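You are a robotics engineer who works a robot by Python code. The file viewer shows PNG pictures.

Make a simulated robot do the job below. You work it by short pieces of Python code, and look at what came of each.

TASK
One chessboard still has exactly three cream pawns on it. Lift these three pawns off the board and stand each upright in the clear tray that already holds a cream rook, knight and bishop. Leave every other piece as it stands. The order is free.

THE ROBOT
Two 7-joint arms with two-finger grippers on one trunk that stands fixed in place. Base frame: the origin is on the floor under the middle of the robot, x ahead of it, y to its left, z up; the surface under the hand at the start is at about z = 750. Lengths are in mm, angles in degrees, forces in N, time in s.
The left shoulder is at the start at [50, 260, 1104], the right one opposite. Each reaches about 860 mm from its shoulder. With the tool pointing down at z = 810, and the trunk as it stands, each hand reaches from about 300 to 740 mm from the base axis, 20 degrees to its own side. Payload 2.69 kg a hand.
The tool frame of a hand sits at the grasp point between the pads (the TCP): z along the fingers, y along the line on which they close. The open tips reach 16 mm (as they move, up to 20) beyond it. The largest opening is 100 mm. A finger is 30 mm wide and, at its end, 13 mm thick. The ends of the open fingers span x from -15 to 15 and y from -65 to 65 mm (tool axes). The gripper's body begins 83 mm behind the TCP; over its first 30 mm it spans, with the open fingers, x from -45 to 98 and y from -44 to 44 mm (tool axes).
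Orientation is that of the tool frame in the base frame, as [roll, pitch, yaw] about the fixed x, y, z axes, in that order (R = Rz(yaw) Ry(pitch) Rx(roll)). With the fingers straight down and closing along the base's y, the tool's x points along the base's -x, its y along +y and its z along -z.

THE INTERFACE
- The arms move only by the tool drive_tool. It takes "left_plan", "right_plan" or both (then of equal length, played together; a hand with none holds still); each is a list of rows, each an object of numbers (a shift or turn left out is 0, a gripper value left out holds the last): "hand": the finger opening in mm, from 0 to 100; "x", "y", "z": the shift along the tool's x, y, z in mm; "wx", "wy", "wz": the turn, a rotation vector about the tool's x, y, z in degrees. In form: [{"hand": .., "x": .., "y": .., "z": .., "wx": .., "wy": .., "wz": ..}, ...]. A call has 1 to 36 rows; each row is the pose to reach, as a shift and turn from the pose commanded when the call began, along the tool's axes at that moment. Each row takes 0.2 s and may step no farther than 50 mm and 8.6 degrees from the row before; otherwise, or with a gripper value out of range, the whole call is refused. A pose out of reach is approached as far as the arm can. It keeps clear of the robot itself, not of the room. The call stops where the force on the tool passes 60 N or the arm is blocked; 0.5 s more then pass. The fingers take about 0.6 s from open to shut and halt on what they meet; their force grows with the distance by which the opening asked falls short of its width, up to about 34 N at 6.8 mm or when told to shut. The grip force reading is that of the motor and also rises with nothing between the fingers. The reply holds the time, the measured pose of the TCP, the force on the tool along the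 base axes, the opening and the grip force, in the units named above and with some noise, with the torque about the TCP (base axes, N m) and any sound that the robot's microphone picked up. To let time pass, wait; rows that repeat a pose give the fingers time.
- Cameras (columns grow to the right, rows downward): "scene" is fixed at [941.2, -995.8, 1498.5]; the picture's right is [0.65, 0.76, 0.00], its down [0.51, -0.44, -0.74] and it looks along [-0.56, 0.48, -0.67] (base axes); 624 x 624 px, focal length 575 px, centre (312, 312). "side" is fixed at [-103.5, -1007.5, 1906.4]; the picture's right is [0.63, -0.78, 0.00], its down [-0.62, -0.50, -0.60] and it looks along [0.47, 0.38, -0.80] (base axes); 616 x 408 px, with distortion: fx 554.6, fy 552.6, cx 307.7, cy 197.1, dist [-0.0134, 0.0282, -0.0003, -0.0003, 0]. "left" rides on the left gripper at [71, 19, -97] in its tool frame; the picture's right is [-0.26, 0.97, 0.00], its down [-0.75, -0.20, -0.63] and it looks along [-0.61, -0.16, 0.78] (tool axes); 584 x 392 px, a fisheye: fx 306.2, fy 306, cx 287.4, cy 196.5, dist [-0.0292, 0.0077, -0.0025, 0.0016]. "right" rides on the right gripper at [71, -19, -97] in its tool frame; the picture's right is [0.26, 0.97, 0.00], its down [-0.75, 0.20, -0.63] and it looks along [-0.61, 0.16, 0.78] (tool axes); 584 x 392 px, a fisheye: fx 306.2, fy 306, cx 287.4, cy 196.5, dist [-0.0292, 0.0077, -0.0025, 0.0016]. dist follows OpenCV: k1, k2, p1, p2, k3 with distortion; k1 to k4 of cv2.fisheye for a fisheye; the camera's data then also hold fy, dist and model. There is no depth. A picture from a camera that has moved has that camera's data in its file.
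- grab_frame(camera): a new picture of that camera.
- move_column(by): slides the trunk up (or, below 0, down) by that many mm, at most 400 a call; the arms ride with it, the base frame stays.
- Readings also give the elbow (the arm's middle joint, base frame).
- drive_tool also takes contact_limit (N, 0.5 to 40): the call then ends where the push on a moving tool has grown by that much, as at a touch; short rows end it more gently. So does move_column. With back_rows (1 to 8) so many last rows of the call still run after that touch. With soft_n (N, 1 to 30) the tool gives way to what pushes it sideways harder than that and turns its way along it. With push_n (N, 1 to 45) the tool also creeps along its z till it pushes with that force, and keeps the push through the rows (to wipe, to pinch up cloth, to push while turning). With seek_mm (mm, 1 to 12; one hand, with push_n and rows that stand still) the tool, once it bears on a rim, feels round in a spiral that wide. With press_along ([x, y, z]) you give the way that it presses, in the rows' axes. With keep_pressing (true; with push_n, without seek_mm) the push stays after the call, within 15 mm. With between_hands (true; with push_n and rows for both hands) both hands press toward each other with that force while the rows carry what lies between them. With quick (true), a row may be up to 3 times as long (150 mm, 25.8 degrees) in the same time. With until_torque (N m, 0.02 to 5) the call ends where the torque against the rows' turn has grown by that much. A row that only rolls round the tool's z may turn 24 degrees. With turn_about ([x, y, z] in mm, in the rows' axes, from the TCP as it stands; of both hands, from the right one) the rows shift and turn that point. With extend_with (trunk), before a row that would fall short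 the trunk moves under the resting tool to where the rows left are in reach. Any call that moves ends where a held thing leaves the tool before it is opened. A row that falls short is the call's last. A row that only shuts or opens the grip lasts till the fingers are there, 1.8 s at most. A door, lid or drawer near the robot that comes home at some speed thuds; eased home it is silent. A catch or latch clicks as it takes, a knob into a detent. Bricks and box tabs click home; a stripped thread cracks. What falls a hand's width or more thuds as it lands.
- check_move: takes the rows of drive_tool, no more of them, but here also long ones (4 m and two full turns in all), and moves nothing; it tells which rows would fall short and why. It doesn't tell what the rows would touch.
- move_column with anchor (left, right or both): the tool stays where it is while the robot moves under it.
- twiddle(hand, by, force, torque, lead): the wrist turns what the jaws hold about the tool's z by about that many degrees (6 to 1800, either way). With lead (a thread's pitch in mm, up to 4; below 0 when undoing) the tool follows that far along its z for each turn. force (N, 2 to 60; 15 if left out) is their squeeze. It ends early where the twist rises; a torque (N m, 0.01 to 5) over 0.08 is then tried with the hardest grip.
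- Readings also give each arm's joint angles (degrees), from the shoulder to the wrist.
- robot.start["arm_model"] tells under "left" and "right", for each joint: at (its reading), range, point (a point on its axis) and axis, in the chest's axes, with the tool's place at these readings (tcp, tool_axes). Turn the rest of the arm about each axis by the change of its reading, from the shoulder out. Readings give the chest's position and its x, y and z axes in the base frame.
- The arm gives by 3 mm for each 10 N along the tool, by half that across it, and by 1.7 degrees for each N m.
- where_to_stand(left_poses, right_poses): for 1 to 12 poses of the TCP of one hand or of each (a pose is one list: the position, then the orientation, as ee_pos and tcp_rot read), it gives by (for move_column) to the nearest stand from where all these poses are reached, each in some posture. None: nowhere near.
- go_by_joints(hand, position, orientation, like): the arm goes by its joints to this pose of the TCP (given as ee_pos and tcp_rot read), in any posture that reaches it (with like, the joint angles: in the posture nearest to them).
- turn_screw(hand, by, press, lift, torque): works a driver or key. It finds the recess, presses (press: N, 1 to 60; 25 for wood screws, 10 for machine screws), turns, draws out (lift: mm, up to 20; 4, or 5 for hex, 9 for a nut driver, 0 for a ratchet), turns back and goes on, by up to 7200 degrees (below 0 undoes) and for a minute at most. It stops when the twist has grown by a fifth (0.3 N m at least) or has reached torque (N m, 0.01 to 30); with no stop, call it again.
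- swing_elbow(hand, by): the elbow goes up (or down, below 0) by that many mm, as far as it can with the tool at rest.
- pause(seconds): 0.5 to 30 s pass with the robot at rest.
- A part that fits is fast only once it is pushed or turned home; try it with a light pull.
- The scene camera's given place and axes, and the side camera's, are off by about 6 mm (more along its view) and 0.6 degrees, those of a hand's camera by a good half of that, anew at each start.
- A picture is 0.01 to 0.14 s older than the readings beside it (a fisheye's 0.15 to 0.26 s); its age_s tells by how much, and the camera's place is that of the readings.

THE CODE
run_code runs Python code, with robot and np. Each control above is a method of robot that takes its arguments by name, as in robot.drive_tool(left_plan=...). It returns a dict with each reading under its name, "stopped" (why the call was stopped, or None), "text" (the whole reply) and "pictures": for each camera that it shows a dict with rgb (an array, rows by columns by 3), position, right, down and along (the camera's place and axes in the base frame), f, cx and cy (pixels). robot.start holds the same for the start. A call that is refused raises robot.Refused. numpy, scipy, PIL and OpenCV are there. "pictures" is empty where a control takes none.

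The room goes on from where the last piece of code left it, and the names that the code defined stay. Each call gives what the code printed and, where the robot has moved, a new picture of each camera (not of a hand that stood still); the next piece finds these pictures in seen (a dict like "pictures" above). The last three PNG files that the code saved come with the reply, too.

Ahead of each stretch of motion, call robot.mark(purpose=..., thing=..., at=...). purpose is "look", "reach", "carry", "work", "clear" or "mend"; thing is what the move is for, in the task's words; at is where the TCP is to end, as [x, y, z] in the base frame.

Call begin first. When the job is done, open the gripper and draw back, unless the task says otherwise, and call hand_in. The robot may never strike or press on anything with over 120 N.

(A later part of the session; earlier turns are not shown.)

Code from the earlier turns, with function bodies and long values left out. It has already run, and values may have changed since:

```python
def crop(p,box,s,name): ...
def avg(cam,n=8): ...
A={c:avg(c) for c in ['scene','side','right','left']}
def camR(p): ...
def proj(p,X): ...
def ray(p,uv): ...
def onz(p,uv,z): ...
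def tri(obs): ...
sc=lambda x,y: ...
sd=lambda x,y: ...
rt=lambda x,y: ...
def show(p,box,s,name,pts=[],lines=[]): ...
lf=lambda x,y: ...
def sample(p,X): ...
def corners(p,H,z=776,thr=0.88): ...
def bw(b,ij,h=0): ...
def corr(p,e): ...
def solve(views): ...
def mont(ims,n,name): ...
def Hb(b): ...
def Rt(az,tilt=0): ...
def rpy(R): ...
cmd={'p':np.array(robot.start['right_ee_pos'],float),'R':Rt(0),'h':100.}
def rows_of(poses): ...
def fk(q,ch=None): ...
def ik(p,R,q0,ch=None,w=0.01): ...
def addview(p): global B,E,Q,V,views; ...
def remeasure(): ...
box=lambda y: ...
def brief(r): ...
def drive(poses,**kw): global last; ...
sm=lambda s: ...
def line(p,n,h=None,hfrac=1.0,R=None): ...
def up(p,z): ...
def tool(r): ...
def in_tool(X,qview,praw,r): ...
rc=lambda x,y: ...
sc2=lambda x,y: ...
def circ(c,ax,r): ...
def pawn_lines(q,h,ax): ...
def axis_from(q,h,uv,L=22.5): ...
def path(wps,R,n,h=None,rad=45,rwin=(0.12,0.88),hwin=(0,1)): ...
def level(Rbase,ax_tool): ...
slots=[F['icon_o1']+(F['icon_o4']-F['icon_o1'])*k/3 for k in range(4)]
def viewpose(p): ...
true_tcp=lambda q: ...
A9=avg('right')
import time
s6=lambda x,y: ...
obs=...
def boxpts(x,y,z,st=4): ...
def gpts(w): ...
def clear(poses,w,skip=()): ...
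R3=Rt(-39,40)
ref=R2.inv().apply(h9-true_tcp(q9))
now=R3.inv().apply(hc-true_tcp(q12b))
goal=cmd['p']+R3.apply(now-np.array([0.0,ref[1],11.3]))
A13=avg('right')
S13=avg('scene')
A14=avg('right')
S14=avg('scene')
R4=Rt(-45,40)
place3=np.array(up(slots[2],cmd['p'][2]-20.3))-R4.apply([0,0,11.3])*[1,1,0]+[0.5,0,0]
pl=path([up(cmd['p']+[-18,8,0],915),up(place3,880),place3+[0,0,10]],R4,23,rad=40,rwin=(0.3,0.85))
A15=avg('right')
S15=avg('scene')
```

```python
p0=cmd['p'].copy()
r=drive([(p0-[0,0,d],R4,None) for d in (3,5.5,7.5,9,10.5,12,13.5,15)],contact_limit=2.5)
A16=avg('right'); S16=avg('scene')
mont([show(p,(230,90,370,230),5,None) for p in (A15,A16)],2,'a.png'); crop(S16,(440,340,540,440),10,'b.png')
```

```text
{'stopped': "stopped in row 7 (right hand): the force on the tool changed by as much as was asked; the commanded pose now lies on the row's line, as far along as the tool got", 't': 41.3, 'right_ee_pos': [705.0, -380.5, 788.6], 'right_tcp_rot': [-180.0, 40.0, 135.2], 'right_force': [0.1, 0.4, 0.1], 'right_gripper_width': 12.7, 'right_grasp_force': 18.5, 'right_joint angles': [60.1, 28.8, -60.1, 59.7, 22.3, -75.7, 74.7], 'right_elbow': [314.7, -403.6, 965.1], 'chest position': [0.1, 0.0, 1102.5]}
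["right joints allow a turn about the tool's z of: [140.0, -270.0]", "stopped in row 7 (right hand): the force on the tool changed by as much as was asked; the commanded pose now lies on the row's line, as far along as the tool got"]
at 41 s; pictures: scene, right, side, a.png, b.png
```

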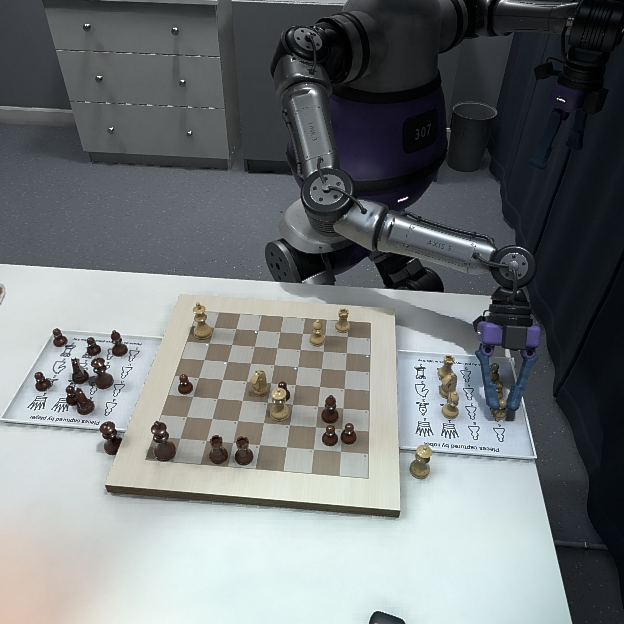

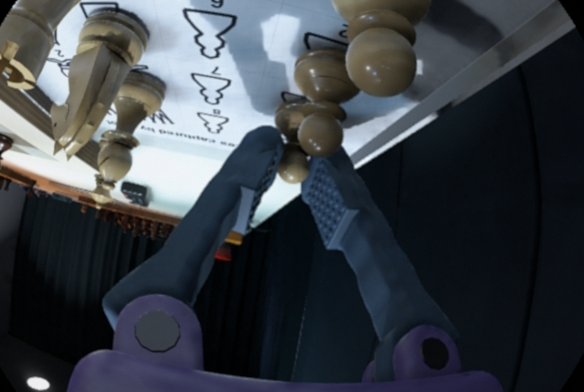

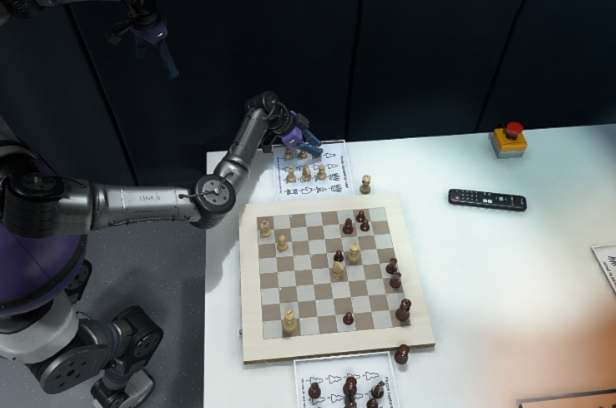

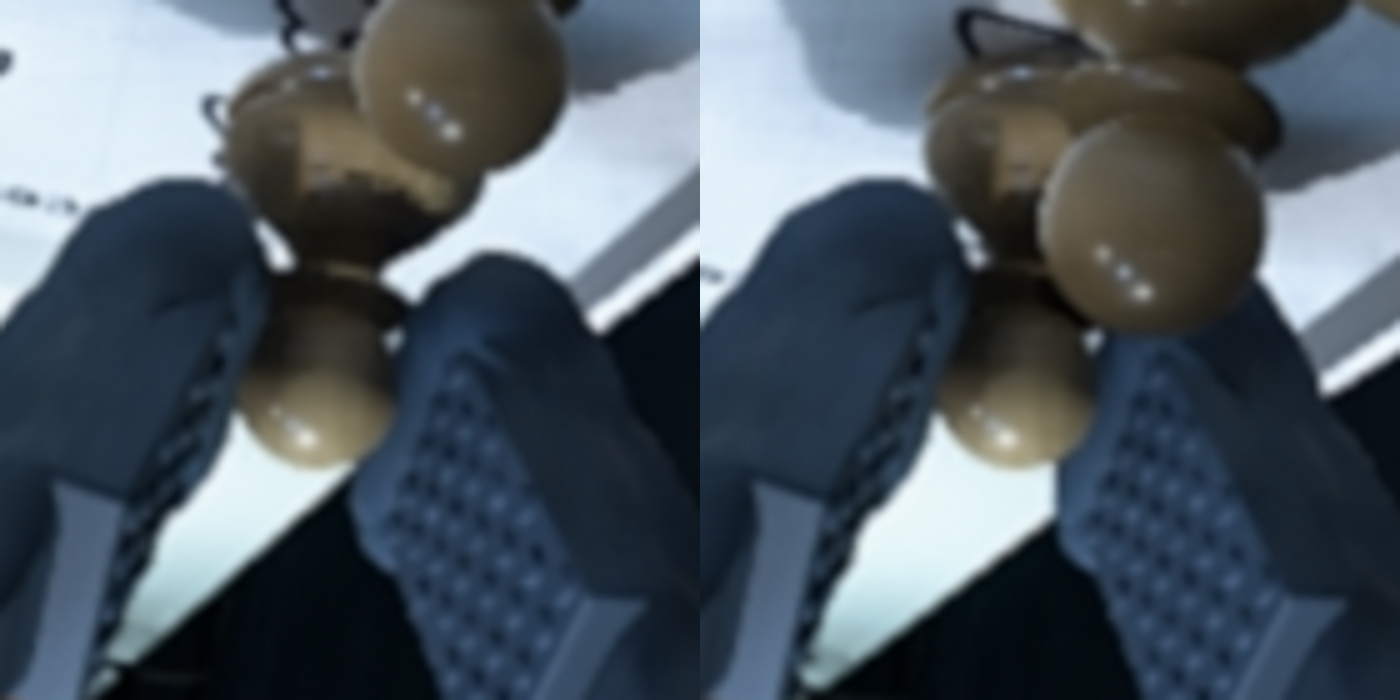

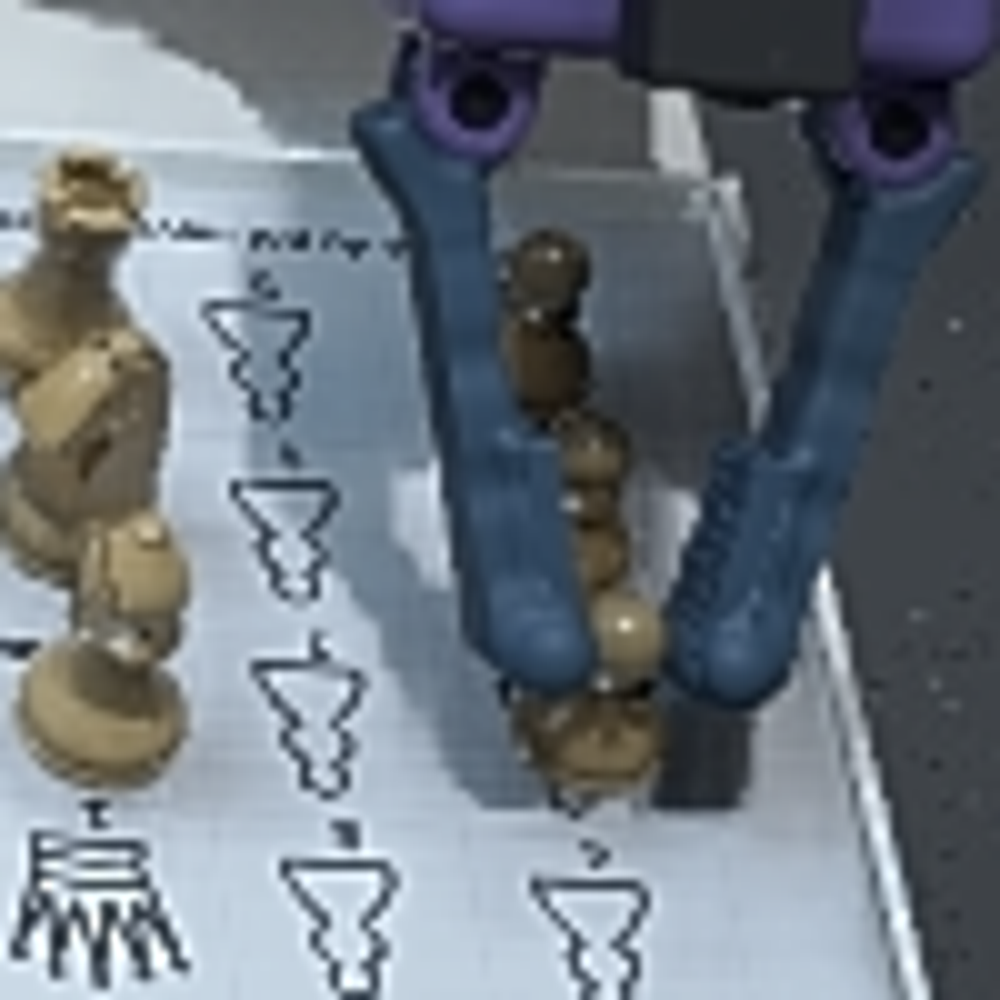

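```python
cmd['p']=np.array([p0[0],p0[1],788.2]); cmd['h']=32
end=np.array([620,-390,950.])
pl=path([up(cmd['p'],880),end],Rt(-45,30),10,h=70,rad=50,rwin=(0.4,1),hwin=(0.3,1))
ck=robot.check_move(right_plan=rows_of(pl))['text']; print(ck)
if 'every row' in ck:
    robot.mark(purpose='clear',thing='third cream pawn',at=end.tolist())
    r=drive([(cmd['p'],R4,h) for h in (17,25,32)])
    if r['right_gripper_width']>28: r=drive(pl)
SF=avg('scene'); DF=avg('side')
mont([show(p,(0,280,560,530),2.6,None) for p in (A['scene'],SF)],1,'a.png')
mont([show(p,(225,125,455,408),3.3,None) for p in (A['side'],DF)],2,'b.png')
crop(SF,(390,335,545,485),7,'c.png')
```

```text
max step 28.9 3.0
every row is in reach
{'stopped': None, 't': 42.4, 'right_ee_pos': [704.0, -379.8, 788.7], 'right_tcp_rot': [-180.0, 40.0, 135.3], 'right_force': [-1.2, 0.1, -0.9], 'right_gripper_width': 31.6, 'right_grasp_force': 0.0, 'right_joint angles': [60.0, 28.9, -60.1, 60.1, 22.2, -75.9, 74.9], 'right_elbow': [314.7, -403.6, 965.1], 'chest position': [0.1, 0.0, 1102.6]}
["right joints allow a turn about the tool's z of: [140.0, -270.0]"]
{'stopped': None, 't': 44.9, 'right_ee_pos': [619.8, -389.5, 949.3], 'right_tcp_rot': [-179.9, 30.1, 134.8], 'right_force': [0.8, 0.1, -0.1], 'right_gripper_width': 68.5, 'right_grasp_force': 0.1, 'right_joint angles': [66.7, 42.0, -49.7, 86.5, 39.4, -103.9, 70.0], 'right_elbow': [290.4, -468.0, 1013.3], 'chest position': [0.2, 0.0, 1102.6]}
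["right joints allow a turn about the tool's z of: [170.0, -250.0]"]
at 45 s; pictures: scene, right, side, a.png, b.png, c.png
```

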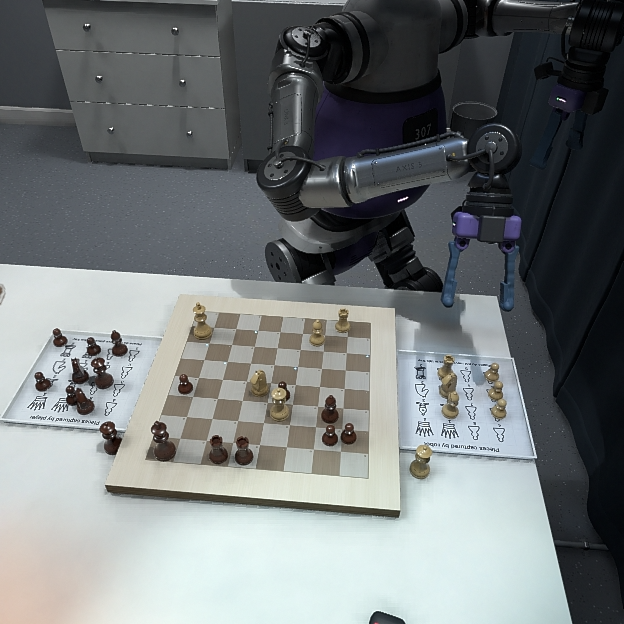

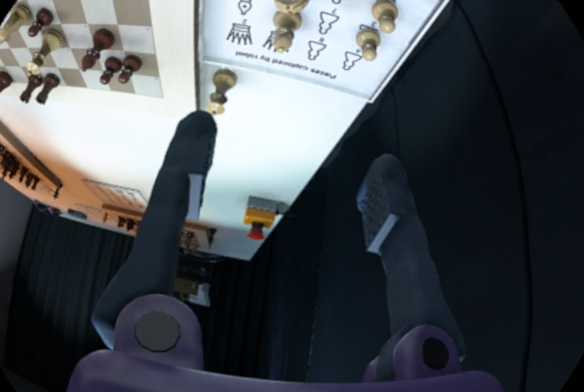

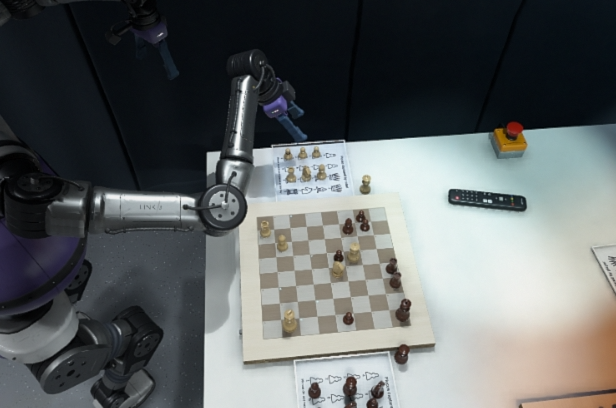

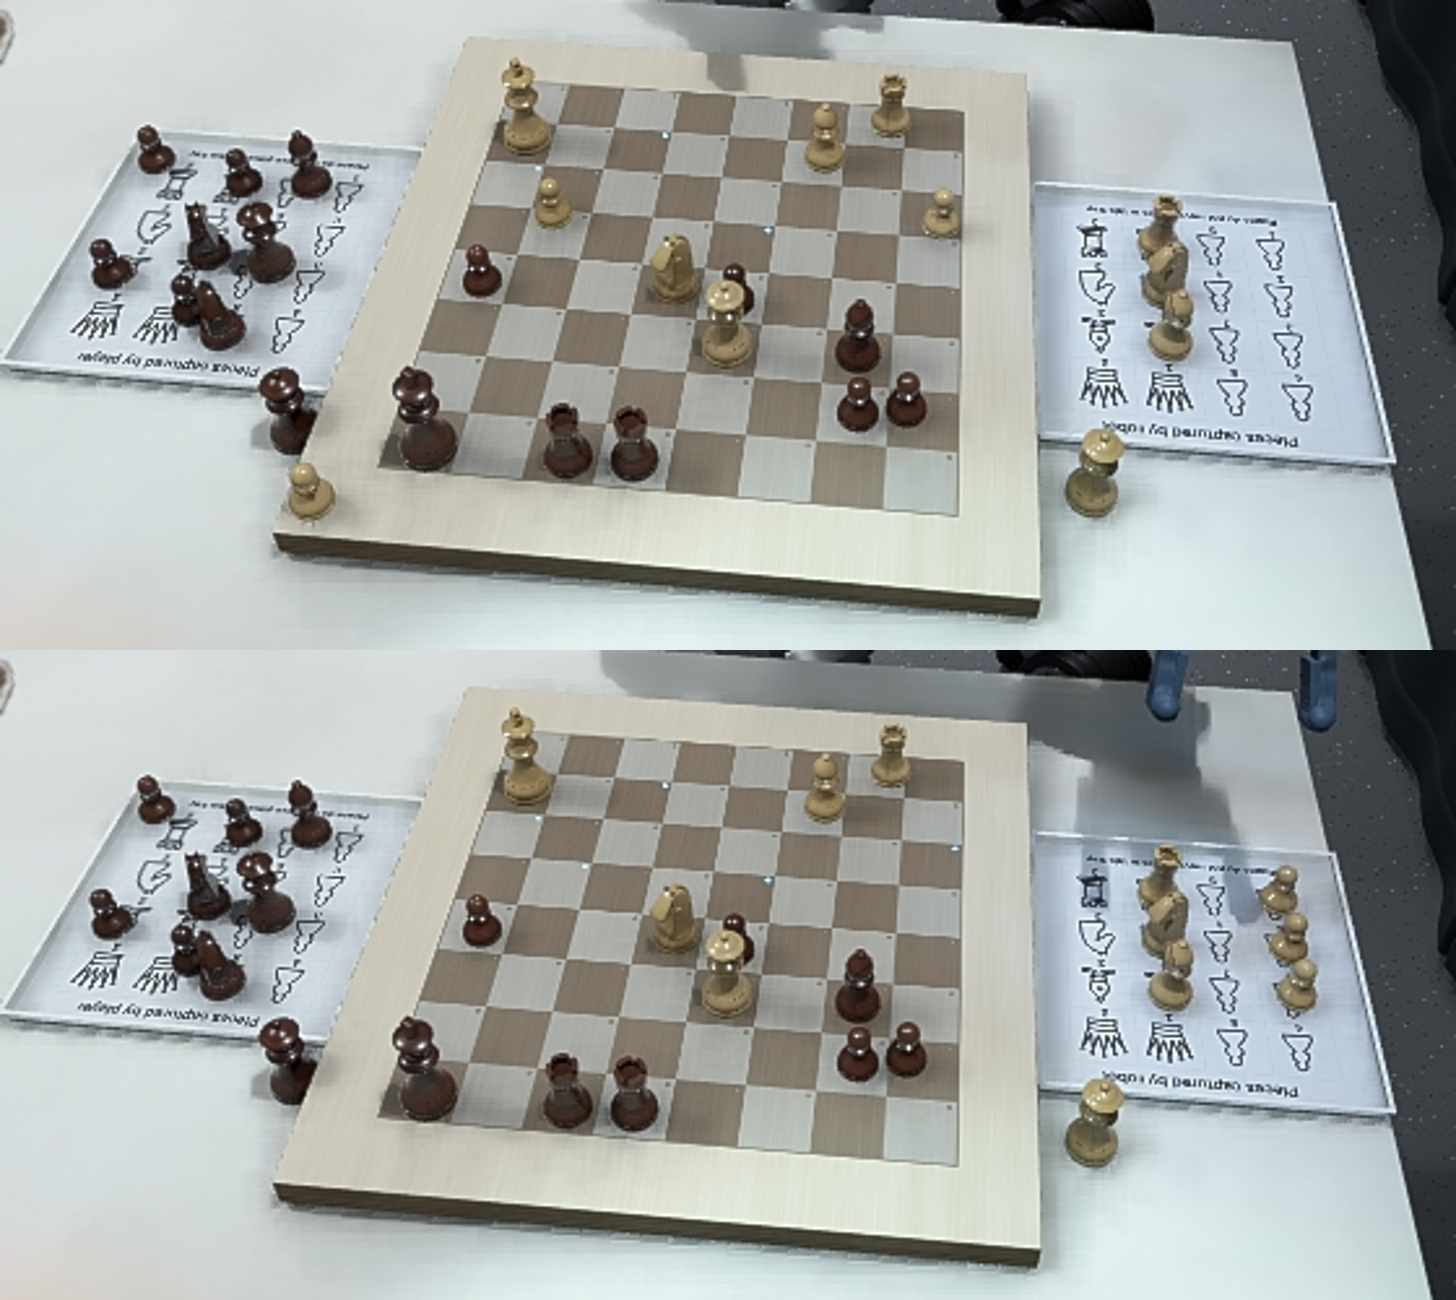

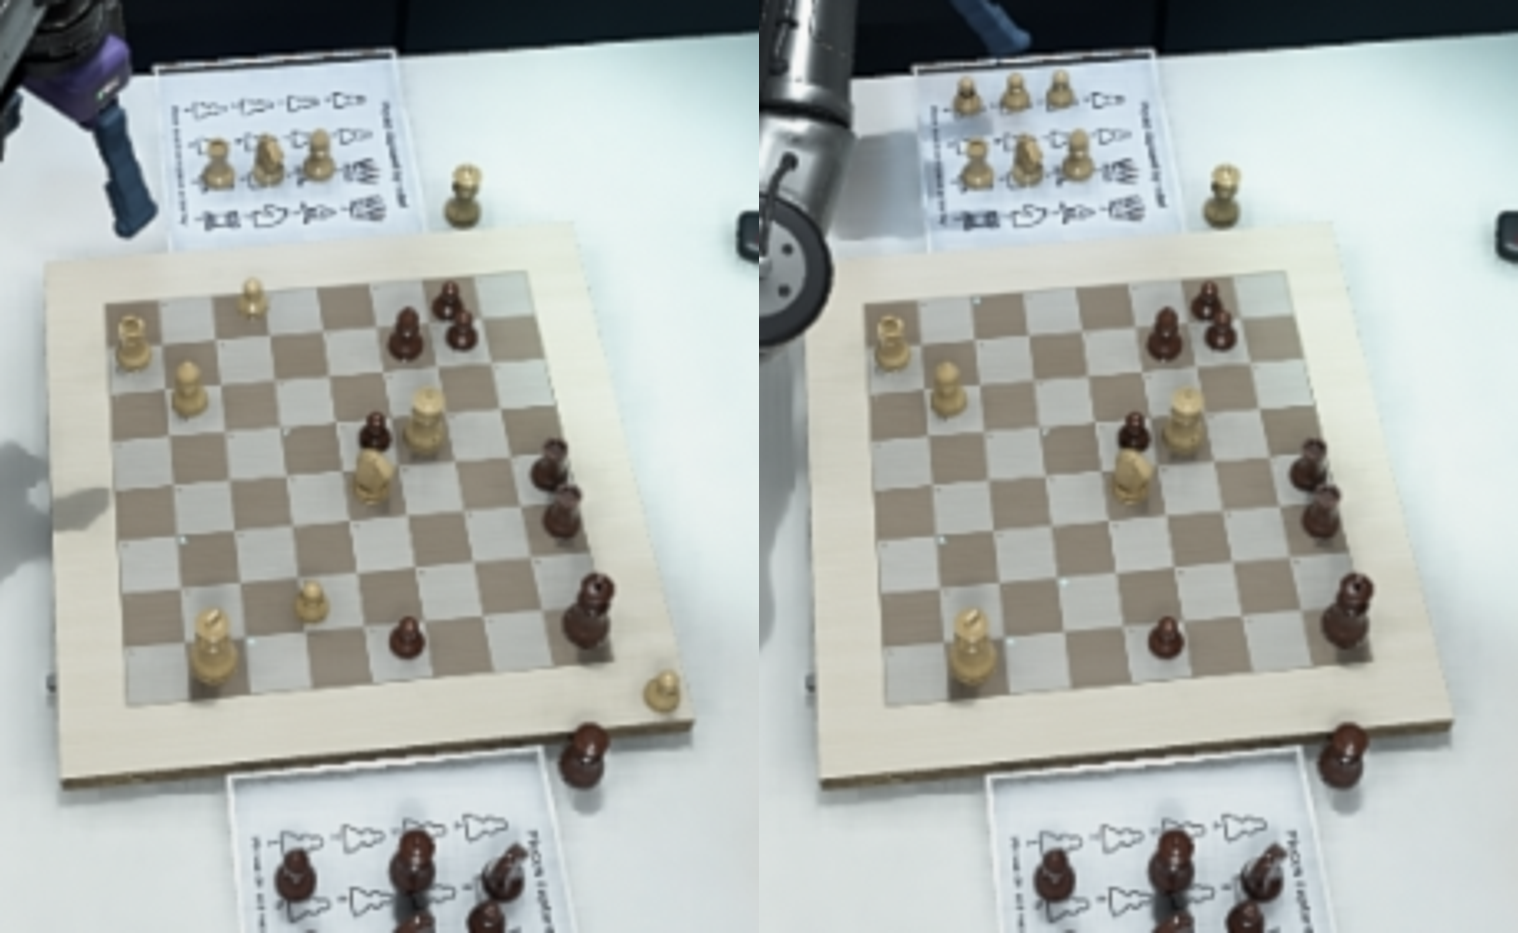

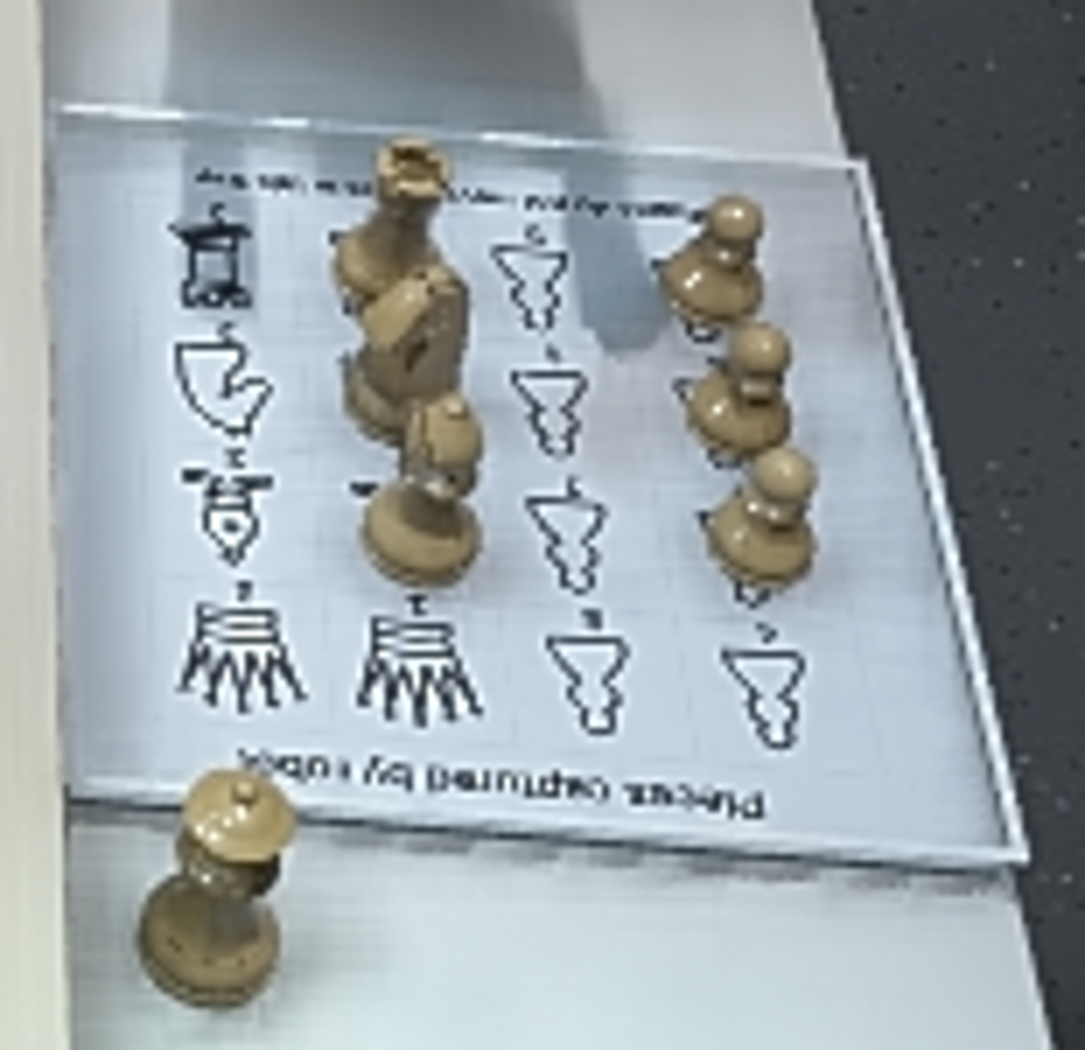

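Request:
hand_in()

```text
Handed in.
```

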